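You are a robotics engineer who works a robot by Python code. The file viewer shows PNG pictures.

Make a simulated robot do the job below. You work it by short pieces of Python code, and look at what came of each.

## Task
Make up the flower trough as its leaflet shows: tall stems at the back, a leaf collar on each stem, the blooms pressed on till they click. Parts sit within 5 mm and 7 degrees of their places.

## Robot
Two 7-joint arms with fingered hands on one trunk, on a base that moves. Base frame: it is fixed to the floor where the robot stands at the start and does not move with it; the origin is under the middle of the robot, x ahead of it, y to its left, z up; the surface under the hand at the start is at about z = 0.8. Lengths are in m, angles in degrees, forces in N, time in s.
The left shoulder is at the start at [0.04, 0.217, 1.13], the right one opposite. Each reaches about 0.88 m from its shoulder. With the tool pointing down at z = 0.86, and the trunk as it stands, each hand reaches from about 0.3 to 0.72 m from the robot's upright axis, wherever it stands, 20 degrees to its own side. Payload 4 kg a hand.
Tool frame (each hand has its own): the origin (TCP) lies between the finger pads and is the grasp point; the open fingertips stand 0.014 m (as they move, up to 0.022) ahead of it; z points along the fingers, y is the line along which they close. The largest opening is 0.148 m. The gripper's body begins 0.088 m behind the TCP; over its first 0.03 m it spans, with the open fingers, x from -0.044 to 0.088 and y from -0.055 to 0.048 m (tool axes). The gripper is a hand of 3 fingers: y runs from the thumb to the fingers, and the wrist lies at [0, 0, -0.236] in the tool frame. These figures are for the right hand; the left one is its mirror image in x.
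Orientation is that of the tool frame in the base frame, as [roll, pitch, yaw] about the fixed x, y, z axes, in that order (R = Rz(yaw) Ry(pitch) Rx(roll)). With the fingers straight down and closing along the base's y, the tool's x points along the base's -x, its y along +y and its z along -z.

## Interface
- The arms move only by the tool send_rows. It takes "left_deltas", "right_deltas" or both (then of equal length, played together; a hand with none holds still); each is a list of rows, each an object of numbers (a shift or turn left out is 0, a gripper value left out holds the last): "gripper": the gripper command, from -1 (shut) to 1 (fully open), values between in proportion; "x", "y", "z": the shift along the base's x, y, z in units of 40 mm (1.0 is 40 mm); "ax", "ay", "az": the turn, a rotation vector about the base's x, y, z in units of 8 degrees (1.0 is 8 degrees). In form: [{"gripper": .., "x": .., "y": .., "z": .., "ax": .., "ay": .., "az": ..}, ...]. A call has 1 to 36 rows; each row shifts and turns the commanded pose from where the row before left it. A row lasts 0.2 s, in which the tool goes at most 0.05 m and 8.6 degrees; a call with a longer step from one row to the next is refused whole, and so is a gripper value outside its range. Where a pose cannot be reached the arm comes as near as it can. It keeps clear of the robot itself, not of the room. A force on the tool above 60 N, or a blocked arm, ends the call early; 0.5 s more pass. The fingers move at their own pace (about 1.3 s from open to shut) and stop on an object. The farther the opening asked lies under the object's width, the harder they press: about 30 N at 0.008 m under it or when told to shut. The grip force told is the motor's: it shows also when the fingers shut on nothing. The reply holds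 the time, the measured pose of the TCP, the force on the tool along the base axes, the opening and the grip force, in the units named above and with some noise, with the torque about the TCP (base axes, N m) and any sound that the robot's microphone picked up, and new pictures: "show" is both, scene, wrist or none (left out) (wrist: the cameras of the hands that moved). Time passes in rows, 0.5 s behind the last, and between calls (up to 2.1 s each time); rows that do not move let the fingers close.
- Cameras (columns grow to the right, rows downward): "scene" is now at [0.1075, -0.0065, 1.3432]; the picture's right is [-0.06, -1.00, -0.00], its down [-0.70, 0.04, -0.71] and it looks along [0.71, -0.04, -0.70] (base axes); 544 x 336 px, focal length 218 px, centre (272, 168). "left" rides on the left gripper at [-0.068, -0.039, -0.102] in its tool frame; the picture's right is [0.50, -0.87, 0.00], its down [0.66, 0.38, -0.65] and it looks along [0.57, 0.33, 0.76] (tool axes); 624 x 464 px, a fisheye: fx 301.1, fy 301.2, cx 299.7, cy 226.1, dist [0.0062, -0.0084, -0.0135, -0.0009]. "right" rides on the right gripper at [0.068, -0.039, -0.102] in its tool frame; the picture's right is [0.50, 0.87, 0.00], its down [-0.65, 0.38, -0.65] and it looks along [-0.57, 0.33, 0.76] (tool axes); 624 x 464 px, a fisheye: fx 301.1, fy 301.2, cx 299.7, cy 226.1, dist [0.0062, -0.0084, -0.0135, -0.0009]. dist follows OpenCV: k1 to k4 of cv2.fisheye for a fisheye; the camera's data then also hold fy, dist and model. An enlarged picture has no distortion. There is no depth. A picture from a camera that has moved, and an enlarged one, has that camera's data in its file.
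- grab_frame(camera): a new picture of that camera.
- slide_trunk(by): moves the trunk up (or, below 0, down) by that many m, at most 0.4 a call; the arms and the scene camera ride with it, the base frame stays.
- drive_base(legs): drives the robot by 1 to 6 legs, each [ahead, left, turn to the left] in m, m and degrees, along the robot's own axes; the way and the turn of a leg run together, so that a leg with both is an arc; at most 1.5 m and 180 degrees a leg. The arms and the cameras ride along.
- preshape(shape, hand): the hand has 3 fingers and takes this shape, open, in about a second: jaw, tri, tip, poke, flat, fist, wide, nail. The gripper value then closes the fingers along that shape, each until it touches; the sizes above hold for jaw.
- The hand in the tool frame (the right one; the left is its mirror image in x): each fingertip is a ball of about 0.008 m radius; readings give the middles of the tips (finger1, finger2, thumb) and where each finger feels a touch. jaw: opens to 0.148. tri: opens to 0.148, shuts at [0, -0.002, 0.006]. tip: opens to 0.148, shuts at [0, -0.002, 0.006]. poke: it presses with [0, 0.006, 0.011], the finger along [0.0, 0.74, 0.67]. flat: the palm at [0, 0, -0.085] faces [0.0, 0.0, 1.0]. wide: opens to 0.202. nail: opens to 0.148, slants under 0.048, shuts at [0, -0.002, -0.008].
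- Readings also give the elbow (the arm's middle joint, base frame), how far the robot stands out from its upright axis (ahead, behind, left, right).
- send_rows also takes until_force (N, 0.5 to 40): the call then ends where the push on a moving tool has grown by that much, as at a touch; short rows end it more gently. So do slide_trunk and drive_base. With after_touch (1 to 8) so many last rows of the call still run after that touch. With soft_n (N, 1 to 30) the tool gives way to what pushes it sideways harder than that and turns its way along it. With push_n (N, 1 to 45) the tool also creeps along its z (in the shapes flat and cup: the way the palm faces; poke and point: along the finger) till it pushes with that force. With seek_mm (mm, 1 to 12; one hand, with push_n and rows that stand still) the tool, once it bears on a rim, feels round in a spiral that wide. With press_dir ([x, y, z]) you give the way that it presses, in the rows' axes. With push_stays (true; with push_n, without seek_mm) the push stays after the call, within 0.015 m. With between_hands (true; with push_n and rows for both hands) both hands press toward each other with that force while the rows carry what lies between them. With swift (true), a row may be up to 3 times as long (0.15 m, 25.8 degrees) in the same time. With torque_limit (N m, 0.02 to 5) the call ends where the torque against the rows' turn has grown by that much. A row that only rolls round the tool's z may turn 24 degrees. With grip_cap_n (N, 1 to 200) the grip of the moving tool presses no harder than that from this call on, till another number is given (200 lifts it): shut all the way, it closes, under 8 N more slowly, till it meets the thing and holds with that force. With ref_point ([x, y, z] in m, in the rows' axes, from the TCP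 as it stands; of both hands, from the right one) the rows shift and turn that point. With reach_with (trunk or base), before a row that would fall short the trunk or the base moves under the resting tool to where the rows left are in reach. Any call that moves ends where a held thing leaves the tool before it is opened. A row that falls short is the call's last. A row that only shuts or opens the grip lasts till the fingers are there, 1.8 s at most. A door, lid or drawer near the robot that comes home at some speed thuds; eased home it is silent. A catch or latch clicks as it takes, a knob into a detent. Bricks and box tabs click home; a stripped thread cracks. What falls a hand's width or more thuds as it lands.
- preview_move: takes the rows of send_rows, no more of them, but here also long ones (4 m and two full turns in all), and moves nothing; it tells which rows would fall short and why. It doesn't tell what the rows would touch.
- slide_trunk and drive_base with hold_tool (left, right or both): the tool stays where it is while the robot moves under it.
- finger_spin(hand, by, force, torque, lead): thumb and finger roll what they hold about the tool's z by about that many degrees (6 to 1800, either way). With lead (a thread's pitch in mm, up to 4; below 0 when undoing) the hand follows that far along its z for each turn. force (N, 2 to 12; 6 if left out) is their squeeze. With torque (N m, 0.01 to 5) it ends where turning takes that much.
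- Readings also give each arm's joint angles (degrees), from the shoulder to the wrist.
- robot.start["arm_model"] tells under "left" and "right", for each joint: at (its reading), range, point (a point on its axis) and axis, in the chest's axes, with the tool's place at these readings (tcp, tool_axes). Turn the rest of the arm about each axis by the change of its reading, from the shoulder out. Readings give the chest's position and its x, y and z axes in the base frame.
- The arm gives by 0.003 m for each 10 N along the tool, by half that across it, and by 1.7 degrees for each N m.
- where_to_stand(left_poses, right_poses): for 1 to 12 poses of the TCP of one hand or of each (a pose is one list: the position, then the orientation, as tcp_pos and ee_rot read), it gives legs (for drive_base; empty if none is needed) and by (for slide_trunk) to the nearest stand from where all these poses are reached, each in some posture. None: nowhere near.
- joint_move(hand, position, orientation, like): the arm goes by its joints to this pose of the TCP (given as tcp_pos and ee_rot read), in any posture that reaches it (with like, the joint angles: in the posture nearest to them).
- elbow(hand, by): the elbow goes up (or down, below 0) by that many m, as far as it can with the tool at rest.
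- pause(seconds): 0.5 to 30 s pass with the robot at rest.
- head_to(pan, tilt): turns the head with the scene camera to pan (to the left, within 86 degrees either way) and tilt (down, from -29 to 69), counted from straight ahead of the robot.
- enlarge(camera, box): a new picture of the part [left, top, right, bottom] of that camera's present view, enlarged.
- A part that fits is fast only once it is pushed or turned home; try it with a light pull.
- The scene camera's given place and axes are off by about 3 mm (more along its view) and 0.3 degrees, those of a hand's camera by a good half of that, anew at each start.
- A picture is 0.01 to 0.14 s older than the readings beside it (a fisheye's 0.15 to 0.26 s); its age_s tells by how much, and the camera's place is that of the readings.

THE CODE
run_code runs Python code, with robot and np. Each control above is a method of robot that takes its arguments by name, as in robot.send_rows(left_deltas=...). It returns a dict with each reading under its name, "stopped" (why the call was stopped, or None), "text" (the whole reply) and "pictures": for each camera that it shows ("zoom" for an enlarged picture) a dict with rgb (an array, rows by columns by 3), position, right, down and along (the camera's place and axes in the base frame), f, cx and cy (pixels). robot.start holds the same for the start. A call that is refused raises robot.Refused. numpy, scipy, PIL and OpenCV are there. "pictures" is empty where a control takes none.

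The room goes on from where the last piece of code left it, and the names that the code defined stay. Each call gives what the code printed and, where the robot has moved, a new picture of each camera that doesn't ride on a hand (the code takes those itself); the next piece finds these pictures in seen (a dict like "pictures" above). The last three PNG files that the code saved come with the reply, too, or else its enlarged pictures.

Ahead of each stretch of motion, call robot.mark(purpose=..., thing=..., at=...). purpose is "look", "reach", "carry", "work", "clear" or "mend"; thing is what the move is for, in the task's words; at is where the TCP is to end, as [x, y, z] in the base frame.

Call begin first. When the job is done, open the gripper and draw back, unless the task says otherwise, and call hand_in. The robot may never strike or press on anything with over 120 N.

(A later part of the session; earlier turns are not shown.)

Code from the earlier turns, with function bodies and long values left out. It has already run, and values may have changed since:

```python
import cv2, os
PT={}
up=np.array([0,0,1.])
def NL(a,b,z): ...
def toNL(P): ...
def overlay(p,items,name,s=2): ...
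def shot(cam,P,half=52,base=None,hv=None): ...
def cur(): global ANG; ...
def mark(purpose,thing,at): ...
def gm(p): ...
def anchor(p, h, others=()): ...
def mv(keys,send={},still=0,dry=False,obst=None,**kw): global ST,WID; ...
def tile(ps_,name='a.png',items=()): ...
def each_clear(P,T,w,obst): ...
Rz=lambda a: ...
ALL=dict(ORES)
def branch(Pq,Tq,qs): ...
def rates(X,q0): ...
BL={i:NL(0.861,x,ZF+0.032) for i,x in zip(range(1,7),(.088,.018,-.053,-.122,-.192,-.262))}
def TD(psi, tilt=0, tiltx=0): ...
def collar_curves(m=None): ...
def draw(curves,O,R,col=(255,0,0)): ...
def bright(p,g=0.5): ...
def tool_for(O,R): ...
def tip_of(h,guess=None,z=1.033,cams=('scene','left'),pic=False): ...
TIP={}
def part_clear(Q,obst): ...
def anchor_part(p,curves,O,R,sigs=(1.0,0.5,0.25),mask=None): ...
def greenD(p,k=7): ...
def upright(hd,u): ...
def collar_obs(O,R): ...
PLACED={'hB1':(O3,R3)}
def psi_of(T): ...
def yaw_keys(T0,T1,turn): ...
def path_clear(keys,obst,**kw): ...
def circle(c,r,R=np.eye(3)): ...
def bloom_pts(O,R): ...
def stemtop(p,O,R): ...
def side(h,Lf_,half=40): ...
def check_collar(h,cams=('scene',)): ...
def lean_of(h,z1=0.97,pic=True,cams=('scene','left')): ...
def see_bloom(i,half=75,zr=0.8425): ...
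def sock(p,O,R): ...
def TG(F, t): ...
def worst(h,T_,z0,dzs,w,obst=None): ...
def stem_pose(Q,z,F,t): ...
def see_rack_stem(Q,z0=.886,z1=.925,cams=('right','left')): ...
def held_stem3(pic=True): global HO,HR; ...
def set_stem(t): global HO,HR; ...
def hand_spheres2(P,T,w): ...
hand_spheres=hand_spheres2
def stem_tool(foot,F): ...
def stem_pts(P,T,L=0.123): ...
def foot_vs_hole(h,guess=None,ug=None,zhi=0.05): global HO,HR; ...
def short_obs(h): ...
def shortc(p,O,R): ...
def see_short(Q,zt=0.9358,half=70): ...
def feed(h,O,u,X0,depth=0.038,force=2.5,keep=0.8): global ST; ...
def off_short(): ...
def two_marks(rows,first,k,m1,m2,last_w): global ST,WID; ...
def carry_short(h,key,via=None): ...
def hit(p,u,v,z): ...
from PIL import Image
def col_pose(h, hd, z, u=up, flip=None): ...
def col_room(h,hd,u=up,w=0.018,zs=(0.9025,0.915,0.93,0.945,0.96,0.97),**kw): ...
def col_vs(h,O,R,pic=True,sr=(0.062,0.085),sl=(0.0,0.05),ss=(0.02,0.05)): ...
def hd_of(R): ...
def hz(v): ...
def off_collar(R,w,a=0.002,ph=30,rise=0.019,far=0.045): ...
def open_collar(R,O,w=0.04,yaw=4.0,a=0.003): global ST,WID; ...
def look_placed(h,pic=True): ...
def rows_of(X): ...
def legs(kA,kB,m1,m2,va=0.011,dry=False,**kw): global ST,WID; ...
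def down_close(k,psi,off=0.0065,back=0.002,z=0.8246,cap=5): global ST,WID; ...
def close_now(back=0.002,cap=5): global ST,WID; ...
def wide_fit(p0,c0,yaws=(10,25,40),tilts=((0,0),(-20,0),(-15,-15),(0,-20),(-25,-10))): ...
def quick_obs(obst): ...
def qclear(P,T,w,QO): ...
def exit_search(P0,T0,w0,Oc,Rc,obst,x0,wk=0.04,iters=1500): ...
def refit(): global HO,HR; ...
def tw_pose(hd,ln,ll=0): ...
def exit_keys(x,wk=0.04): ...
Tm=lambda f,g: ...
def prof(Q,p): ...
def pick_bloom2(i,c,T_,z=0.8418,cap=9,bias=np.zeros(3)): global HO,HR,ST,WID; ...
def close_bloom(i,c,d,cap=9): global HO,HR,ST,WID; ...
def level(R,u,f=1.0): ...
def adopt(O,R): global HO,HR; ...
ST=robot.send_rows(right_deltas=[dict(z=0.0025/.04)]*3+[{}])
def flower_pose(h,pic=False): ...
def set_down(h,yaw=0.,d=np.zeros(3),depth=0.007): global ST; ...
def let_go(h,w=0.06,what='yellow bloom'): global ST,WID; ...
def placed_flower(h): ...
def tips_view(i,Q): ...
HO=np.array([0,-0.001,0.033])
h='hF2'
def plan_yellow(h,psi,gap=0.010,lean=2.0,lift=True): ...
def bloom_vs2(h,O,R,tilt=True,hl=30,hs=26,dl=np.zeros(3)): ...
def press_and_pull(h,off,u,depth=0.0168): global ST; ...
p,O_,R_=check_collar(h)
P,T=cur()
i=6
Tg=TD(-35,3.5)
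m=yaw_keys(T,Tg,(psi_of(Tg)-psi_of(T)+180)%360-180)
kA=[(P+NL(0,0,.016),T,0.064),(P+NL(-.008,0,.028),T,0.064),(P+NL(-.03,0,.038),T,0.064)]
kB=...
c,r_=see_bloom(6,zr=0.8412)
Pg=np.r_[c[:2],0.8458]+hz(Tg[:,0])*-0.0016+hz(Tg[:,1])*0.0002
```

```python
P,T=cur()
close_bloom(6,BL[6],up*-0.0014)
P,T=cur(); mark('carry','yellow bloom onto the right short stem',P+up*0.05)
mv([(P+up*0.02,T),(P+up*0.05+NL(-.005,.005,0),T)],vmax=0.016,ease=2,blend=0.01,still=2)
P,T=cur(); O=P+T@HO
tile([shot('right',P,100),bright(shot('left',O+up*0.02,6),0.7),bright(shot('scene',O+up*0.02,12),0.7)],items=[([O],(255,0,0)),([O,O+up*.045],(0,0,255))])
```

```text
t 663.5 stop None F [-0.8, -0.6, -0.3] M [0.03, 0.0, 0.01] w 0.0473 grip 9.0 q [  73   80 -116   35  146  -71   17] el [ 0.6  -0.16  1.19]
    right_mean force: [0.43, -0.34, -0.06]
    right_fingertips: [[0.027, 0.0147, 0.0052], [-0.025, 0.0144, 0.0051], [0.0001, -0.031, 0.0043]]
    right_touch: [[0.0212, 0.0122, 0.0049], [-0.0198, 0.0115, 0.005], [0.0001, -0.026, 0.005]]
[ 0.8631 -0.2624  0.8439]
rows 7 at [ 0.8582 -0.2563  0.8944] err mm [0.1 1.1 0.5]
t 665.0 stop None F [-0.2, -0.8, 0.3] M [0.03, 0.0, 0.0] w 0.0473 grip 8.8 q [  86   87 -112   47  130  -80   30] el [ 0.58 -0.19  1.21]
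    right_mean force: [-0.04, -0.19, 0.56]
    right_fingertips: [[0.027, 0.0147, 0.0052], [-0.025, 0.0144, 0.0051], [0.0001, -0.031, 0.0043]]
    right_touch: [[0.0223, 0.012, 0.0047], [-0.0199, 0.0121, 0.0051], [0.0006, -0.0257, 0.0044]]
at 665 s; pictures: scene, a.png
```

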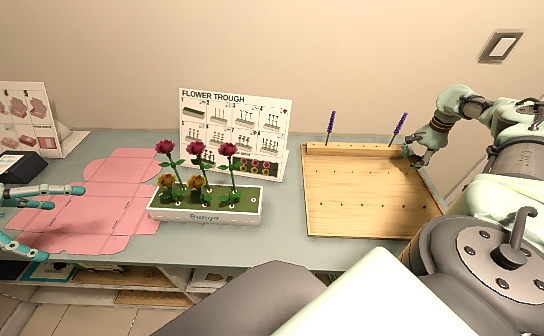

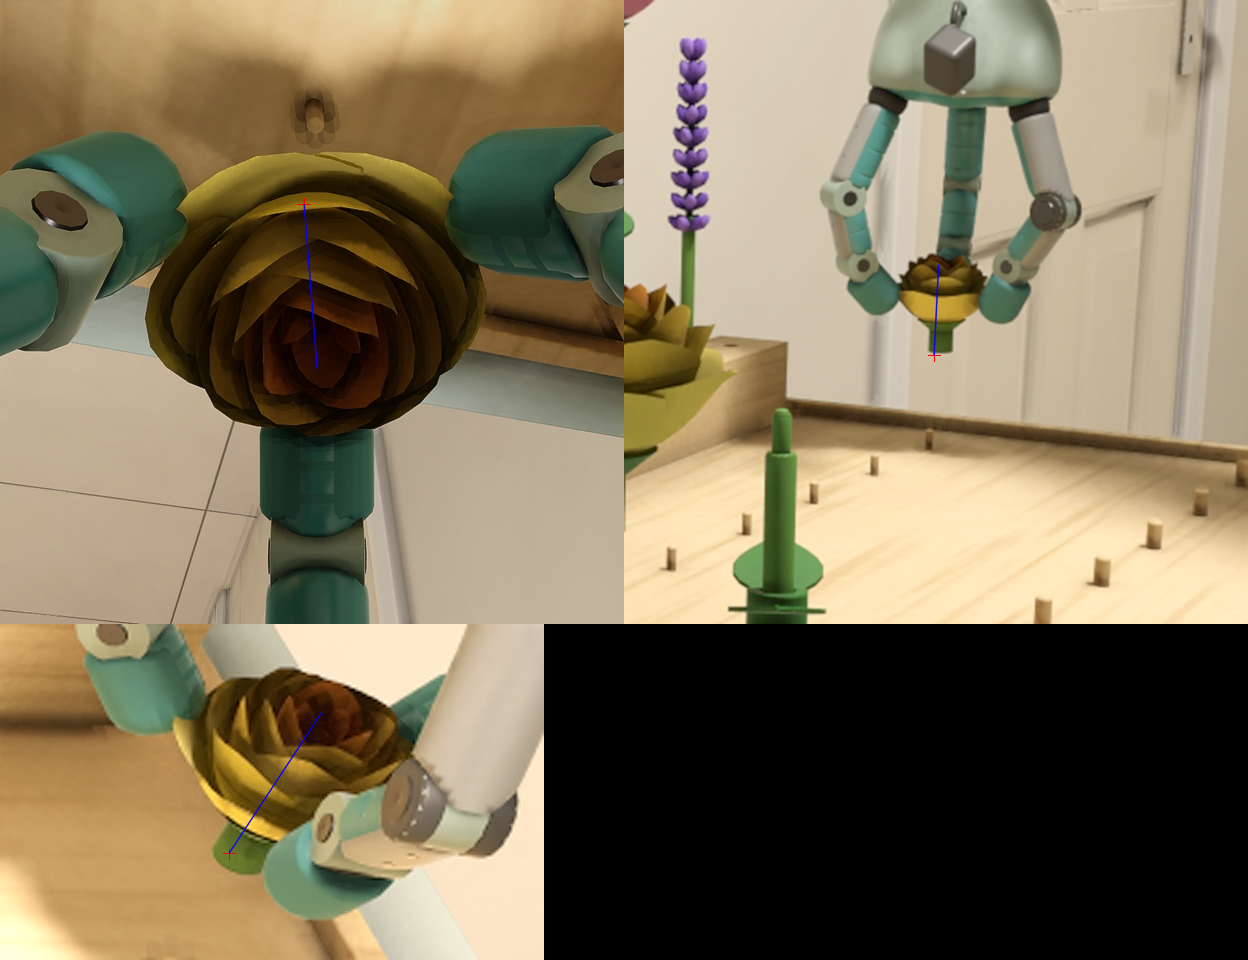

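```python
ax_=np.array([0.0,0.085,-0.996]); ax_/=np.linalg.norm(ax_); HR=np.c_[[1,0,0],np.cross(ax_,[1,0,0]),ax_]; HO=np.array([0,-0.0028,0.033])
h='hF3'; TIP[h]=tip_of(h,z=PT[h][2]+0.0888,pic=True); Tp,u=TIP[h]; print(np.degrees(toNL(u)[:2]))
ALL['F3']=(np.array([Tp-u*s for s in np.linspace(0,.088,30)]),0.004)
for psi in (-15,-19,-23): keys,Pt,Tt=plan_yellow(h,psi,lift=False,lean=1.0)
```

```text
[('scene', 'r3.50', 'sc0.96', 'w1.00', [-0.0, -0.0]), ('left', 'r3.25', 'sc1.32', 'w1.00', [0.0, 0.0])]
hF3 tip [0.6503 0.3781 0.9566] lean [ 0.77 -2.64] shifts [array([ 0.2, -0.1,  0.1]), array([ 0.6,  0.5, -1.4])]
[ 1.6617 -2.1864]
24 rows {'B2': (36.3, 24), 'B3': (29.7, 24), 'cB2': (17.2, 24), 'cB3': (10.8, 24), 'pB2': (12.8, 24), 'pB3': (14.6, 24), 'F3': (33.5, 24), 'pF2': (28.4, 23)}
[  90.   38.  -89.  110.  121. -109.  138.] 0.0002 q4 133.0 q7 149.0 [(63, 'floor'), (95, 'floor'), (127, 'floor'), (140, 'pegs'), (141, 'pegs'), (146, 'pegs'), (154, 'pegs'), (157, 'tray'), (128, 'cB3'), (89, 'pB3'), (55, 'F3'), (10, 'F3')]
down: {'B3': 29.9, 'cB2': 11.5, 'cB3': 8.9, 'pB2': 21.7, 'pB3': 7.9, 'F3': 21.9, 'pF2': 16.6} open: {'cB2': 7.2, 'cB3': 9.3, 'pB2': 20.0, 'pB3': 7.9, 'F3': 27.2, 'pF2': 13.2}
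24 rows {'B2': (35.2, 24), 'B3': (31.5, 24), 'cB2': (16.3, 24), 'cB3': (8.7, 24), 'pB2': (11.8, 24), 'pB3': (14.5, 24), 'F3': (33.5, 24), 'pF2': (29.5, 23)}
[  91.   38.  -89.  110.  121. -110.  142.] 0.0002 q4 133.0 q7 152.0 [(63, 'floor'), (95, 'floor'), (127, 'floor'), (140, 'pegs'), (141, 'pegs'), (146, 'pegs'), (154, 'pegs'), (157, 'tray'), (128, 'cB3'), (89, 'pB3'), (55, 'F3'), (10, 'F3')]
down: {'cB2': 10.2, 'cB3': 5.8, 'pB2': 20.7, 'pB3': 7.9, 'F3': 21.9, 'pF2': 18.5} open: {'cB2': 4.9, 'cB3': 5.8, 'pB2': 19.0, 'pB3': 7.9, 'F3': 27.2, 'pF2': 15.6}
24 rows {'B2': (34.6, 24), 'B3': (29.2, 24), 'cB2': (15.9, 24), 'cB3': (6.7, 24), 'pB2': (11.3, 24), 'pB3': (11.5, 24), 'F3': (33.5, 24), 'pF2': (30.6, 23)}
[  91.   37.  -89.  109.  122. -110.  146.] 0.0002 q4 133.0 q7 156.0 [(63, 'floor'), (95, 'floor'), (127, 'floor'), (140, 'pegs'), (141, 'pegs'), (146, 'pegs'), (154, 'pegs'), (157, 'tray'), (128, 'cB3'), (89, 'pB3'), (55, 'F3'), (10, 'F3')]
down: {'cB2': 9.7, 'cB3': 2.8, 'pB2': 20.2, 'pB3': 8.0, 'F3': 21.9, 'pF2': 20.8} open: {'cB2': 3.9, 'cB3': 2.6, 'pB2': 18.4, 'pB3': 8.0, 'F3': 27.2, 'pF2': 18.2}
at 665 s; pictures: a.png
```

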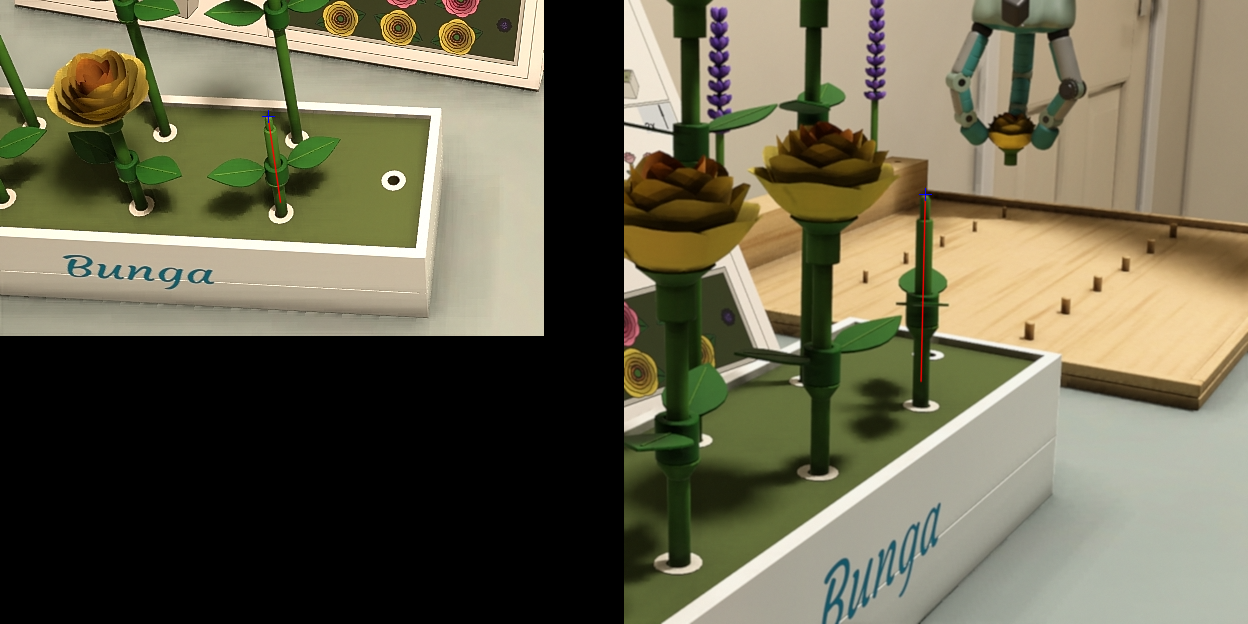

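```python
ps=[]
for cam,hf in (('scene',24),('left',44)):
    p=shot(cam,PT[h]+up*0.045,hf); ps.append(p)
tile([bright(p,0.7) for p in ps],items=[([Tp],(255,0,0)),([Tp-u*0.0095],(255,0,0)),([PT[h]],(0,0,255))])
```

```text
at 665 s; pictures: a.png
```

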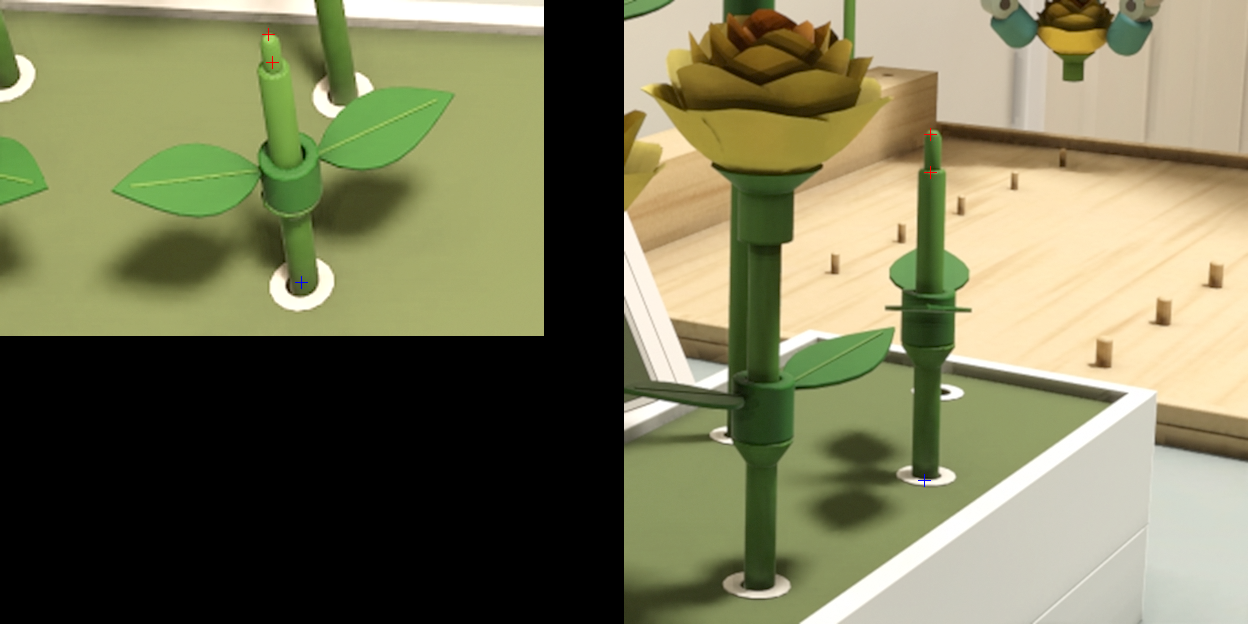

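```python
keys,Pt,Tt=plan_yellow(h,-13,gap=0.009,lift=False,lean=1.3)
mark('carry','yellow bloom onto the right short stem',Pt)
mv(keys,blend=0.02,vmax=0.036,still=3)
P,T=cur(); O2,R2,off=bloom_vs2(h,P+T@HO,T@HR)
```

```text
24 rows {'B2': (37.1, 24), 'B3': (28.7, 24), 'cB2': (17.5, 24), 'cB3': (12.0, 24), 'pB2': (14.1, 24), 'pB3': (13.3, 24), 'F3': (32.7, 24), 'pF2': (27.3, 23)}
[  90.   38.  -89.  110.  121. -109.  136.] 0.0002 q4 133.0 q7 147.0 [(63, 'floor'), (95, 'floor'), (127, 'floor'), (140, 'pegs'), (141, 'pegs'), (146, 'pegs'), (154, 'pegs'), (157, 'tray'), (128, 'cB3'), (89, 'pB3'), (55, 'F3'), (9, 'F3')]
down: {'B3': 28.8, 'cB2': 12.6, 'cB3': 10.6, 'pB2': 22.5, 'pB3': 8.5, 'F3': 21.9, 'pF2': 15.7} open: {'B3': 29.4, 'cB2': 8.5, 'cB3': 11.2, 'pB2': 20.9, 'pB3': 8.5, 'F3': 27.3, 'pF2': 12.2}
rows 27 at [0.6493 0.3772 0.9989] err mm [-1.5  0.7  0.3]
t 671.5 stop None F [-0.6, 0.3, 0.1] M [-0.01, -0.01, -0.01] w 0.0465 grip 8.3 q [  88   38  -87  112  120 -111  138] el [0.69 0.09 1.22]
    right_mean force: [-0.07, 0.07, -0.24]
    right_fingertips: [[0.0262, 0.0148, 0.0046], [-0.0263, 0.0141, 0.0066], [0.0001, -0.031, 0.0043]]
    right_touch: [[0.0221, 0.0122, 0.0046], [-0.0206, 0.0115, 0.0045], [0.0001, -0.0247, 0.0035]]
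   shifts [array([ 0.4,  0.2, -0.1]), array([12. ,  3. , 10.3])]
socket [0.6498 0.3787 0.9638] sc 1.01 in tool [ 0.  -2.4 35.1] tilt vs stem (n,l) [ 0.4 -4.9] 
   stem axis minus socket (n,l) mm [ 0.66 -0.82  0.  ] gap 7.2
at 671 s; pictures: scene, a.png
```

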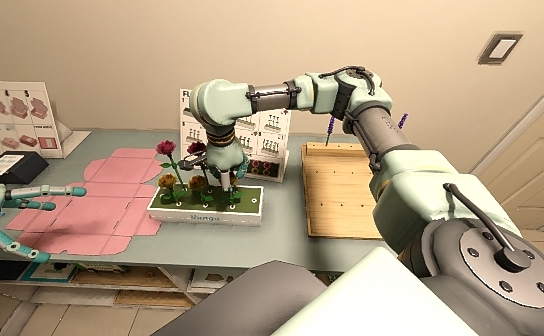

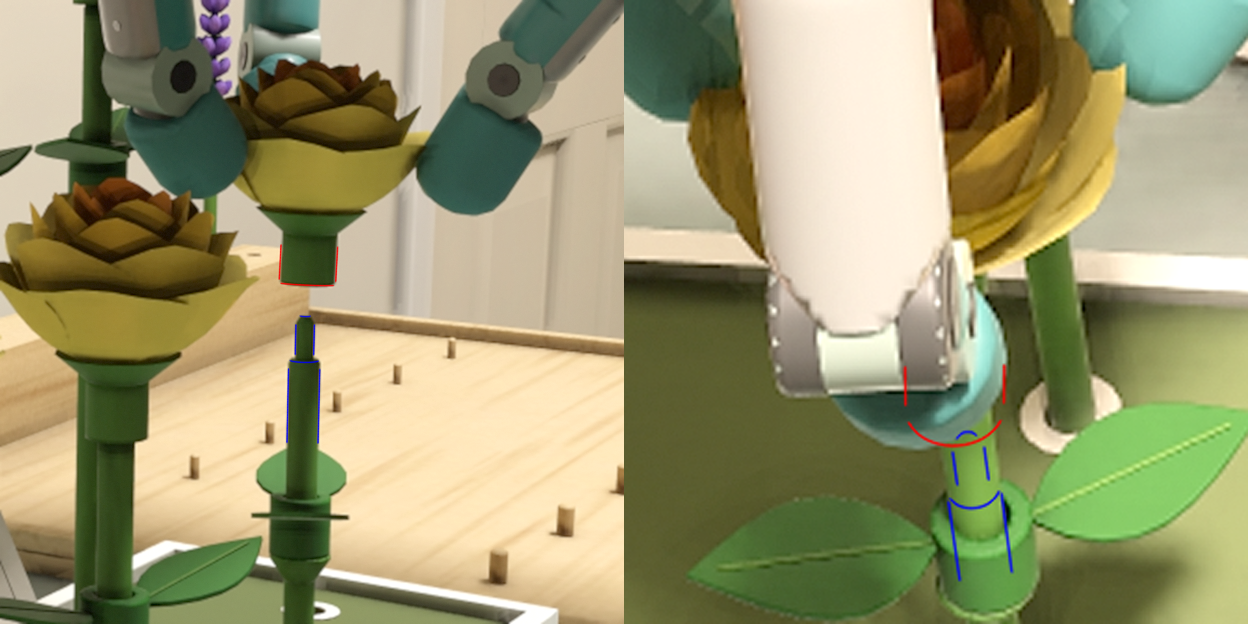

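```python
P,T=cur()
pr=shot('right',Tp-up*0.015,130); a_=anchor(pr,h,[k for k in PT if k[0]=='h' and k!=h]); print(None if a_ is None else (toNL(a_['shift'])*1e3).round(1))
pz=shot('right',Tp-u*0.012,40)
Oc=P+T@np.array([0.001,0.0006,0.0015])
ims=[overlay(bright(p,0.7),draw(stemtop(p,Tp,upright(0,u)),Tp,upright(0,u),(0,0,255))+[(circle(Oc,0.026),(255,0,0))]+draw(collar_curves(),*PLACED[h])+[(circle(PT[k],0.0075),(0,0,255)) for k in ('hF3','hB3','hR')],None,1) for p in (pr,pz)]
Image.fromarray(np.hstack(ims)).save('a.png')
```

```text
[-0.5 -1.2  0. ]
at 671 s; pictures: a.png
```

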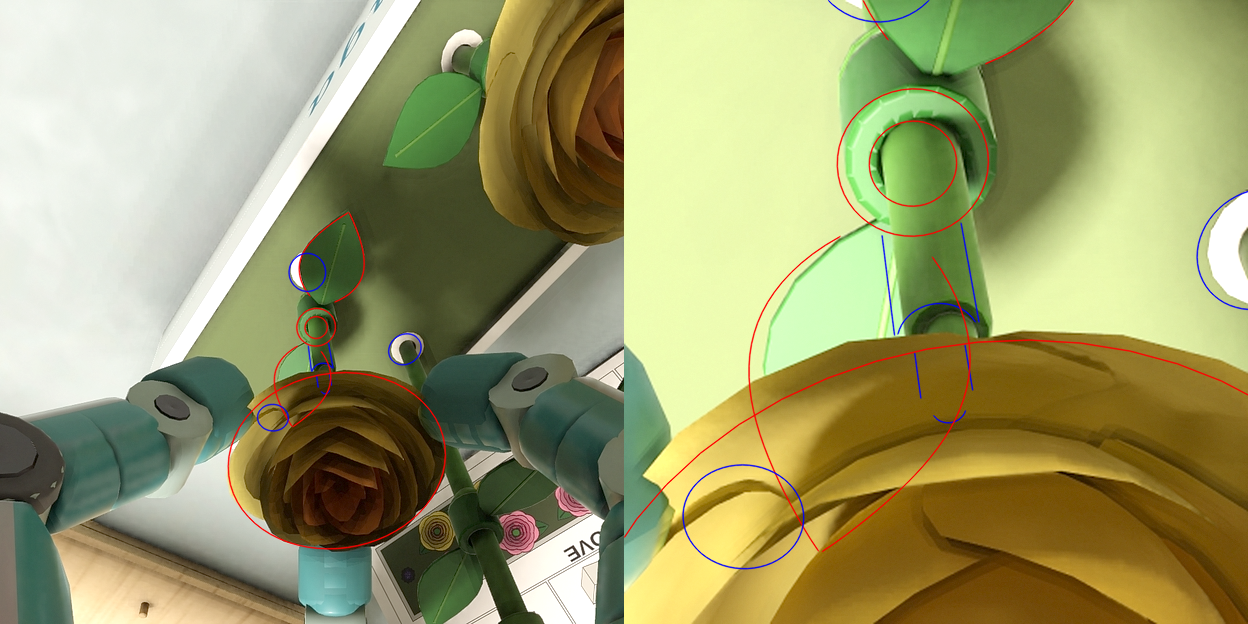

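```python
pl=shot('left',Tp+up*0.02,30); pl=anchor_part(pl,stemtop(pl,Tp,upright(0,u)),Tp,upright(0,u),sigs=(0.6,0.3),mask=greenD(pl,9)); its=[]
for ft in ST['right_fingertips']:
    C_=P+T@np.array(ft); v=C_-pl['position']; v/=np.linalg.norm(v); e1=np.cross(v,up); e1/=np.linalg.norm(e1); e2=np.cross(v,e1)
    its.append(([C_+0.008*(e1*np.cos(a)+e2*np.sin(a)) for a in np.linspace(0,2*np.pi,40)],(255,255,0)))
Os=P+T@np.array([0.0006,-0.0022,0.033])
a=overlay(bright(pl,0.8),its+draw(sock(pl,Os,T@HR),Os,T@HR),None,1)[::-1,::-1]
ps=shot('scene',Tp+up*0.01,40); ps=anchor(ps,h,('hR','hF2')) or ps; its=[]
for ft in ST['right_fingertips']:
    C_=P+T@np.array(ft); v=C_-ps['position']; v/=np.linalg.norm(v); e1=np.cross(v,up); e1/=np.linalg.norm(e1); e2=np.cross(v,e1)
    its.append(([C_+0.008*(e1*np.cos(a_)+e2*np.sin(a_)) for a_ in np.linspace(0,2*np.pi,40)],(255,255,0)))
b=overlay(bright(ps,0.8),its+[([PT[h],Tp],(0,0,255)),(circle(P+T[:,2]*0.0015,0.026),(255,0,0))],None,1)
Image.fromarray(np.hstack([a,cv2.resize(b[:,104:440],(624,624),interpolation=cv2.INTER_CUBIC)])).save('a.png'); print((toNL(Tp+u*0.008-Os)*1e3).round(1))
```

```text
[ 0.8 -1.3 -1.4]
at 671 s; pictures: a.png
```

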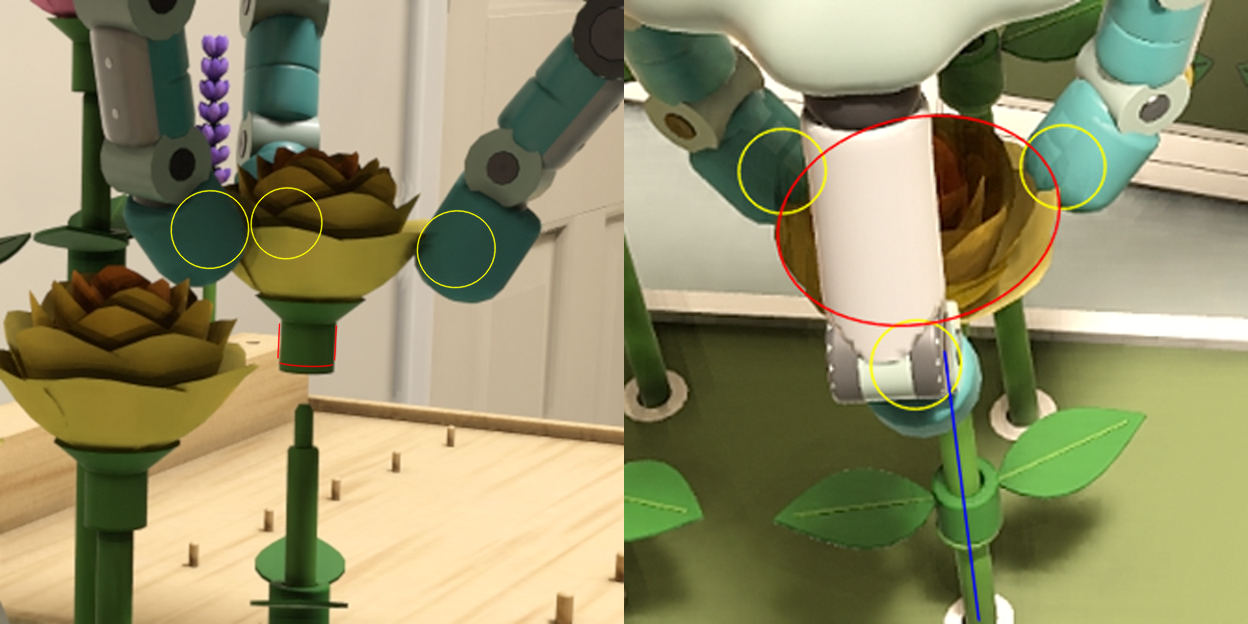

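```python
press_and_pull(h,NL(0.0005,-0.0008,0),u,depth=0.0203)
```

```text
moved mm [  1.25  -0.34 -22.65] z 0.9763
t 674.9 stop None F [-0.3, -0.6, -0.9] M [0.01, 0.02, 0.02] w 0.0444 grip 8.5 q [  86   38  -87  112  117 -110  137] el [0.69 0.09 1.21]
    right_fingertips: [[0.0255, 0.0142, 0.005], [-0.025, 0.0129, 0.0055], [0.0004, -0.025, 0.0042]]
    right_touch: [[0.0213, 0.0124, 0.0041], [-0.0203, 0.0114, 0.0043], [0.0006, -0.0202, 0.0007]]
at 675 s; pictures: scene, a.png
```

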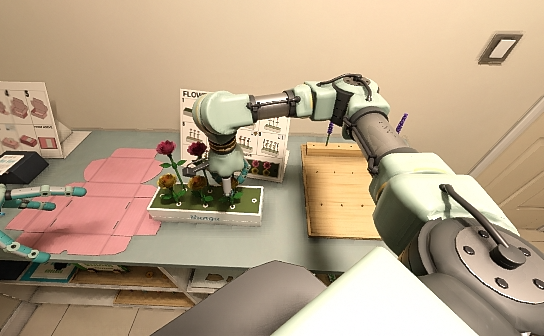

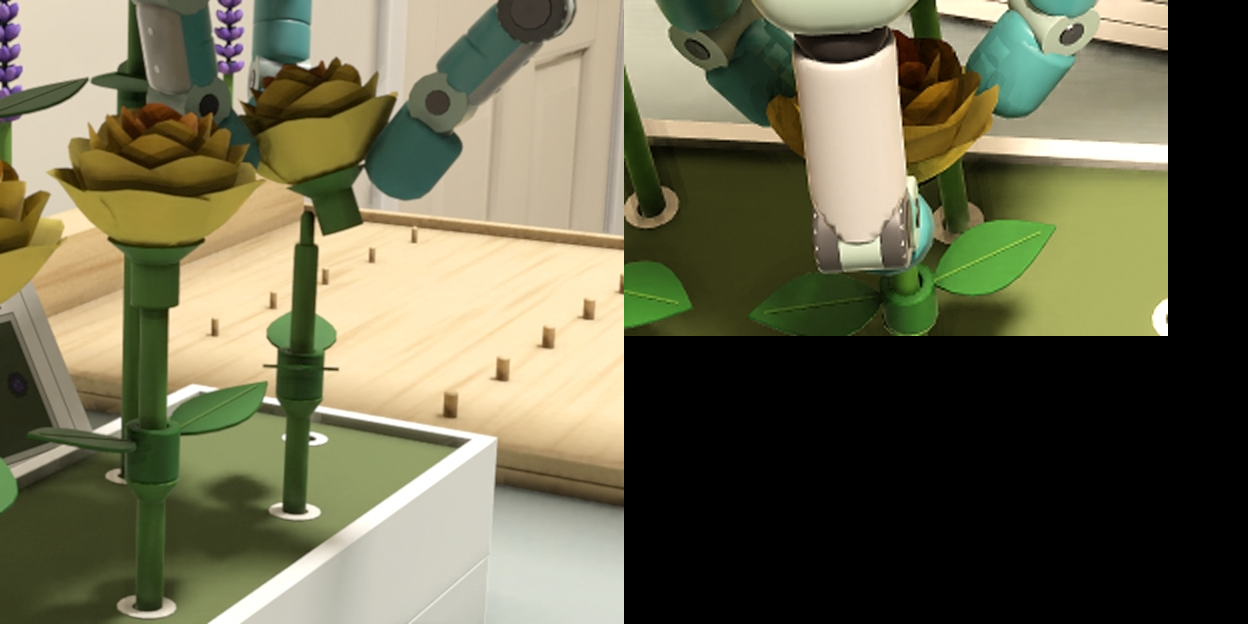

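```python
P,T=cur()
pl=shot('left',Tp+up*0.01,30); pr=shot('right',P,110); ps=shot('scene',Tp+up*0.01,30); pl2=shot('left',Tp+up*0.08,80)
tile([bright(pl,0.7),bright(pr,0.7),bright(pl2,0.7),bright(ps,0.7)])
print(toNL(P),toNL(T[:,2]))
```

```text
[0.6505 0.3769 0.9763] [ 0.0814  0.0525 -0.9953]
at 675 s; pictures: a.png
```

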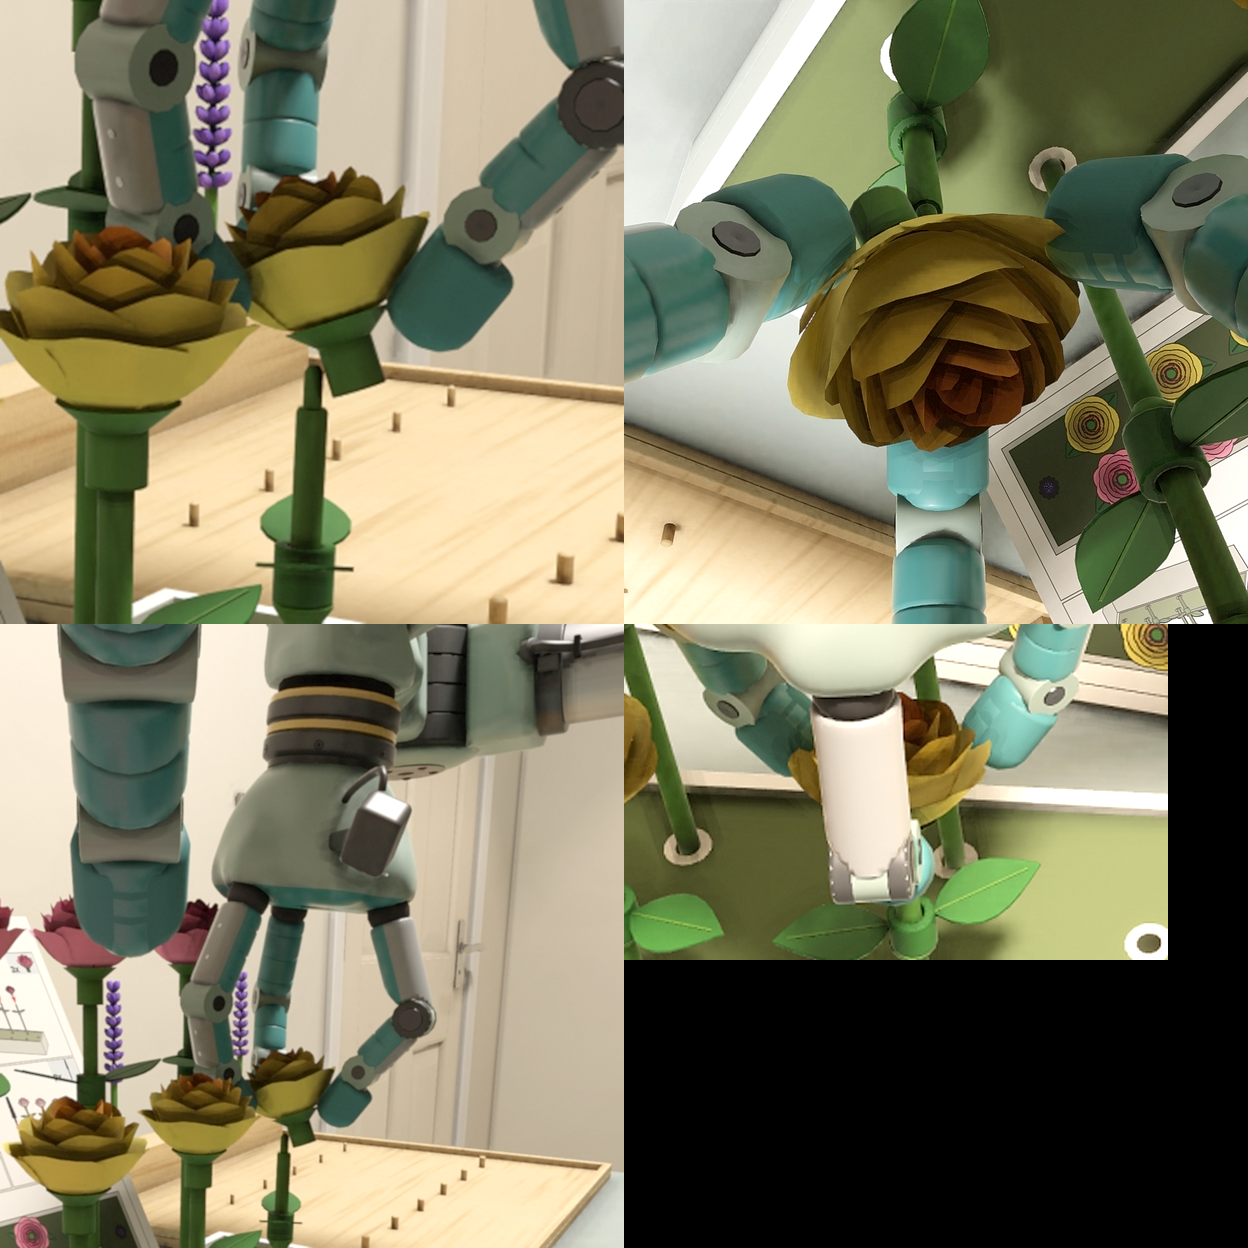

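```python
def bloom_curves(p,O,R,prof_=((0,5.9),(10,5.9),(11.5,7),(17,12))):
    v=R.T@(p['position']-O); a=np.arctan2(v[1],v[0]); cs=[]
    for s in (1,-1):
        pts=np.array([[r*np.cos(a+s*1.53),r*np.sin(a+s*1.53),z] for z,r in prof_])*1e-3
        cs.append(np.vstack([np.linspace(pts[i],pts[i+1],8) for i in range(len(pts)-1)]))
    return cs
def show_bloom(ps,O,R):
    its=[(O+np.array([[r*np.cos(a),r*np.sin(a),z] for a in np.linspace(0,2*np.pi,50)])*1e-3@R.T,(255,0,0)) for z,r in ((0,5.9),(17,12),(31.2,26))]+[([O,O+R[:,2]*0.043],(0,0,255))]
    tile([bright(p,0.7) for p in ps],items=its)
a=np.array([0,np.sin(np.radians(26)),-np.cos(np.radians(26))]); Rg=T@np.c_[[1,0,0],np.cross(a,[1,0,0]),a]; Og=P+T@np.array([0,-0.0115,0.0245])
pl=shot('left',Tp+up*0.01,30); pl=anchor_part(pl,stemtop(pl,Tp,upright(0,u)),Tp,upright(0,u),sigs=(1.0,0.6,0.3),mask=greenD(pl,9)); print(toNL(pl['shift'])*1e3)
show_bloom([pl,pr,ps],Og,Rg)
```

```text
[1.9253 0.8438 0.1879]
at 675 s; pictures: a.png
```

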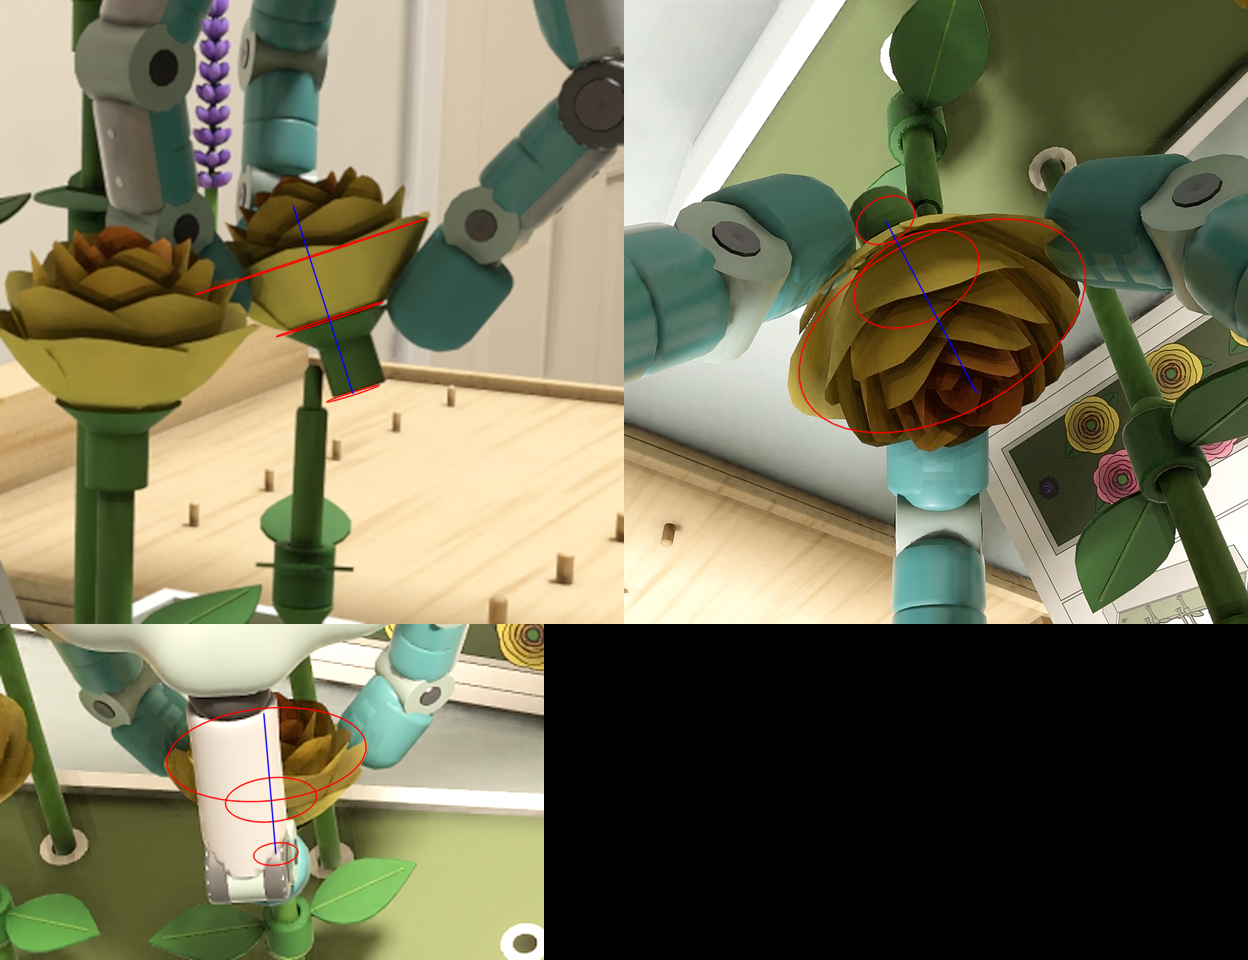

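```python
a=np.array([-0.04,np.sin(np.radians(26)),-np.cos(np.radians(26))]); a/=np.linalg.norm(a); x=np.array([1.,0,0]); x-=a*(a@x); x/=np.linalg.norm(x); HR=np.c_[x,np.cross(a,x),a]; HO=np.array([0.0015,-0.0118,0.0245])
Tp=Tp-NL(0.0019,0.0008,0); u=(Tp-PT[h]+up*0.018); u/=np.linalg.norm(u); TIP[h]=(Tp,u); ALL['F3']=(np.array([Tp-u*s for s in np.linspace(0,.088,30)]),0.003)
O,R=P+T@HO,T@HR; print(toNL(O-Tp)*1e3, hd_of(R))
for psi in (15,25,35):
    Pt,Tt=tool_for(Tp+up*0.011,upright(psi+90,up)); Rm=level(R,up,0.8)
    keys=[(P+up*0.012+NL(-.002,0,0),T),tool_for(Tp+up*0.013+NL(-.005,0,0),Rz(5)@Rm),(Pt,Tt)]
    X=path_clear(keys,ALL,blend=0.008,vmax=0.01,wmax=6,ease=2); Q,rt,e=rates(X,ST['right_joint angles']); print(psi,Q[-1].round(),round(e,4),[part_clear(bloom_pts(x[0]+x[1]@HO,x[1]@HR),ALL) for x in X])
    print('   down:',{k:v for k,v in each_clear(Pt-up*0.023,Tt,0.046,ALL).items() if v<25},'open:',{k:v for k,v in each_clear(Pt-up*0.023,Tt,0.066,ALL).items() if v<25},'cam',toNL(Pt+Tt@np.array([.068,-.039,-.102])-Tp).round(3))
```

```text
[-7.7393  0.6859 -5.6532] 76.3019539489982
9 rows {'B2': (35.4, 0), 'B3': (13.4, 9), 'cB2': (13.2, 1), 'cB3': (10.8, 1), 'pB2': (21.2, 2), 'pB3': (4.3, 9), 'F3': (19.3, 0), 'pF2': (14.6, 0)}
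15 [  84.   40.  -87.  129.   97. -114.  125.] 0.0001 [(-1, 'F3'), (0, 'F3'), (5, 'F3'), (7, 'F3'), (10, 'F3'), (10, 'F3'), (10, 'F3'), (9, 'F3'), (8, 'F3'), (8, 'F3')]
   down: {'B3': 13.9, 'cB3': 4.0, 'pB3': 16.0, 'F3': 13.5, 'pF2': 14.9} open: {'B3': 11.4, 'cB3': -1.8, 'pB3': 15.0, 'F3': 22.6, 'pF2': 8.1} cam [-0.106  0.01   0.11 ]
11 rows {'B2': (35.4, 0), 'B3': (6.1, 11), 'cB2': (13.2, 1), 'cB3': (9.2, 11), 'pB2': (21.1, 2), 'pB3': (-3.0, 11), 'F3': (19.3, 0), 'pF2': (14.6, 0)}
25 [  80.   43.  -82.  130.   95. -110.  110.] 0.0001 [(-1, 'F3'), (0, 'F3'), (5, 'F3'), (7, 'F3'), (10, 'F3'), (11, 'F3'), (10, 'F3'), (10, 'F3'), (9, 'F3'), (9, 'F3'), (8, 'F3'), (8, 'F3')]
   down: {'B3': 6.8, 'cB3': 2.9, 'pB3': 10.1, 'F3': 13.5, 'pF2': 17.6} open: {'B3': 4.7, 'cB3': -5.3, 'pB3': 8.6, 'F3': 22.6, 'pF2': 11.5} cam [-0.106 -0.008  0.11 ]
12 rows {'B2': (35.4, 0), 'B3': (0.6, 12), 'cB2': (13.2, 1), 'cB3': (7.5, 12), 'pB2': (21.3, 2), 'pB3': (-10.0, 12), 'F3': (19.3, 0), 'pF2': (14.6, 0)}
35 [  77.   46.  -78.  129.   94. -105.   94.] 0.0001 [(-1, 'F3'), (0, 'F3'), (5, 'F3'), (7, 'F3'), (10, 'F3'), (11, 'F3'), (10, 'F3'), (10, 'F3'), (9, 'F3'), (9, 'F3'), (8, 'F3'), (8, 'F3'), (8, 'F3')]
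   down: {'B3': 1.5, 'cB3': -1.5, 'pB3': 4.7, 'F3': 13.5, 'pF2': 22.2} open: {'B3': -4.5, 'cB3': -3.3, 'pB3': 3.1, 'F3': 22.6, 'pF2': 17.7} cam [-0.103 -0.027  0.11 ]
at 675 s; pictures: none, as the robot has not moved
```

```python
for psi in (0,-13,-25,-35,-45):
    Pt,Tt=tool_for(Tp+up*0.011,upright(psi+90,up)); Rm=level(R,up,0.7)
    keys=[(P+up*0.012+NL(-.002,0,0),T),tool_for(Tp+up*0.013+NL(-.005,0,0),Rm),(Pt,Tt)]
    X=path_clear(keys,ALL,blend=0.008,vmax=0.01,wmax=6,ease=2); Q,rt,e=rates(X,ST['right_joint angles']); print(psi,Q[-1].round(),round(e,4))
    print('   down:',{k:v for k,v in each_clear(Pt-up*0.023,Tt,0.046,ALL).items() if v<25},'open:',{k:v for k,v in each_clear(Pt-up*0.023,Tt,0.066,ALL).items() if v<25},'cam',toNL(Pt+Tt@np.array([.068,-.039,-.102])-Tp).round(3))
    S_,R__=hand_spheres(Pt,Tt,0.04); C_=seen['scene']['position']; out=[]
    for z in (0.012,0.0,-0.01):
        A=Tp+up*z; v=(C_-A)/np.linalg.norm(C_-A); d=S_-A; t=np.clip(d@v,0,1); out.append(round(float((np.linalg.norm(d-t[:,None]*v,axis=1)-R__).min()*1e3)))
    print('   scene sight margin',out)
```

```text
7 rows {'B2': (35.4, 0), 'B3': (22.6, 7), 'cB2': (13.2, 1), 'cB3': (10.8, 1), 'pB2': (20.7, 2), 'pB3': (5.4, 0), 'F3': (19.3, 0), 'pF2': (14.6, 0)}
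0 [  89.   36.  -94.  127.  103. -119.  145.] 0.0001
   down: {'B3': 23.0, 'cB3': 11.2, 'pB3': 24.9, 'F3': 13.4, 'pF2': 11.9} open: {'B3': 22.1, 'cB2': 24.5, 'cB3': 8.1, 'pB3': 24.5, 'F3': 22.5, 'pF2': 3.8} cam [-0.1    0.037  0.11 ]
   scene sight margin [-8, -8, -10]
6 rows {'B2': (35.4, 0), 'B3': (28.8, 0), 'cB2': (13.2, 1), 'cB3': (10.8, 1), 'pB2': (20.7, 2), 'pB3': (5.4, 0), 'F3': (19.3, 0), 'pF2': (14.6, 0)}
-13 [  93.   32.  -99.  123.  108. -120.  160.] 0.0001
   down: {'cB2': 20.3, 'cB3': 17.6, 'F3': 13.4, 'pF2': 13.0} open: {'cB2': 13.8, 'cB3': 18.2, 'F3': 22.4, 'pF2': 5.9} cam [-0.089  0.059  0.11 ]
   scene sight margin [-1, -4, -5]
7 rows {'B2': (35.4, 0), 'B3': (28.8, 0), 'cB2': (13.2, 1), 'cB3': (7.8, 7), 'pB2': (20.7, 2), 'pB3': (5.4, 0), 'F3': (19.3, 0), 'pF2': (14.6, 0)}
-25 [ 102.   27. -110.  119.  111. -112.  169.] 0.0002
   down: {'cB2': 15.2, 'cB3': 8.8, 'F3': 13.4, 'pF2': 17.8} open: {'cB2': 6.3, 'cB3': 7.5, 'F3': 22.3, 'pF2': 12.8} cam [-0.075  0.076  0.11 ]
   scene sight margin [4, 0, -1]
9 rows {'B2': (35.4, 0), 'B3': (24.4, 9), 'cB2': (13.2, 1), 'cB3': (3.3, 9), 'pB2': (17.0, 9), 'pB3': (5.4, 0), 'F3': (19.3, 0), 'pF2': (14.6, 0)}
-35 [ 115.   17. -128.  115.  112.  -89.  169.] 0.0001
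   down: {'B3': 24.4, 'cB2': 14.9, 'cB3': 2.3, 'F3': 13.3, 'pF2': 23.7} open: {'B3': 24.1, 'cB2': 5.2, 'cB3': -0.1, 'F3': 22.2, 'pF2': 20.9} cam [-0.06   0.088  0.11 ]
   scene sight margin [6, 3, 3]
10 rows {'B2': (35.4, 0), 'B3': (19.1, 10), 'cB2': (13.2, 1), 'cB3': (0.3, 10), 'pB2': (15.2, 10), 'pB3': (5.4, 0), 'F3': (19.3, 0), 'pF2': (14.6, 0)}
-45 [ 122.    9. -139.  111.  118.  -77.  169.] 0.0002
   down: {'B3': 19.3, 'cB2': 13.9, 'cB3': -2.0, 'F3': 13.3} open: {'B3': 17.0, 'cB2': 6.2, 'cB3': -3.5, 'pB2': 24.2, 'F3': 22.2} cam [-0.044  0.097  0.11 ]
   scene sight margin [8, 6, 7]
at 675 s; pictures: none, as the robot has not moved
```

```python
Pt,Tt=tool_for(Tp+up*0.009,upright(-7+90,up)); Rm=level(R,up,0.6)
keys=[(P+up*0.012+NL(-.002,0,0),T),tool_for(Tp+up*0.012+NL(-.005,0,0),Rm),(Pt,Tt)]
mark('mend','yellow bloom that missed the stem tip and tipped in the fingers',Pt)
mv(keys,blend=0.008,vmax=0.008,wmax=5,ease=2,still=3)
P,T=cur(); O,R=P+T@HO,T@HR
pl=shot('left',Tp+up*0.01,30); pr=shot('right',Tp+up*0.012,70); ps=shot('scene',Tp+up*0.005,26)
show_bloom([pl,pr,ps],O,R)
```

```text
rows 10 at [0.6483 0.3758 0.9923] err mm [-0.  -1.1 -0.5]
t 677.0 stop None F [0.8, 0.6, -0.2] M [0.05, 0.0, 0.01] w 0.0439 grip 9.2 q [  92   33  -97  126  106 -120  155] el [0.69 0.12 1.23]
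    right_mean force: [-0.14, -0.07, -0.27]
    right_fingertips: [[0.0255, 0.0142, 0.005], [-0.0237, 0.0135, 0.0049], [0.0005, -0.0261, 0.0039]]
    right_touch: [[0.0207, 0.0118, 0.0044], [-0.0202, 0.0107, 0.0042], [0.0, -0.0208, -0.0004]]
at 677 s; pictures: scene, a.png
```

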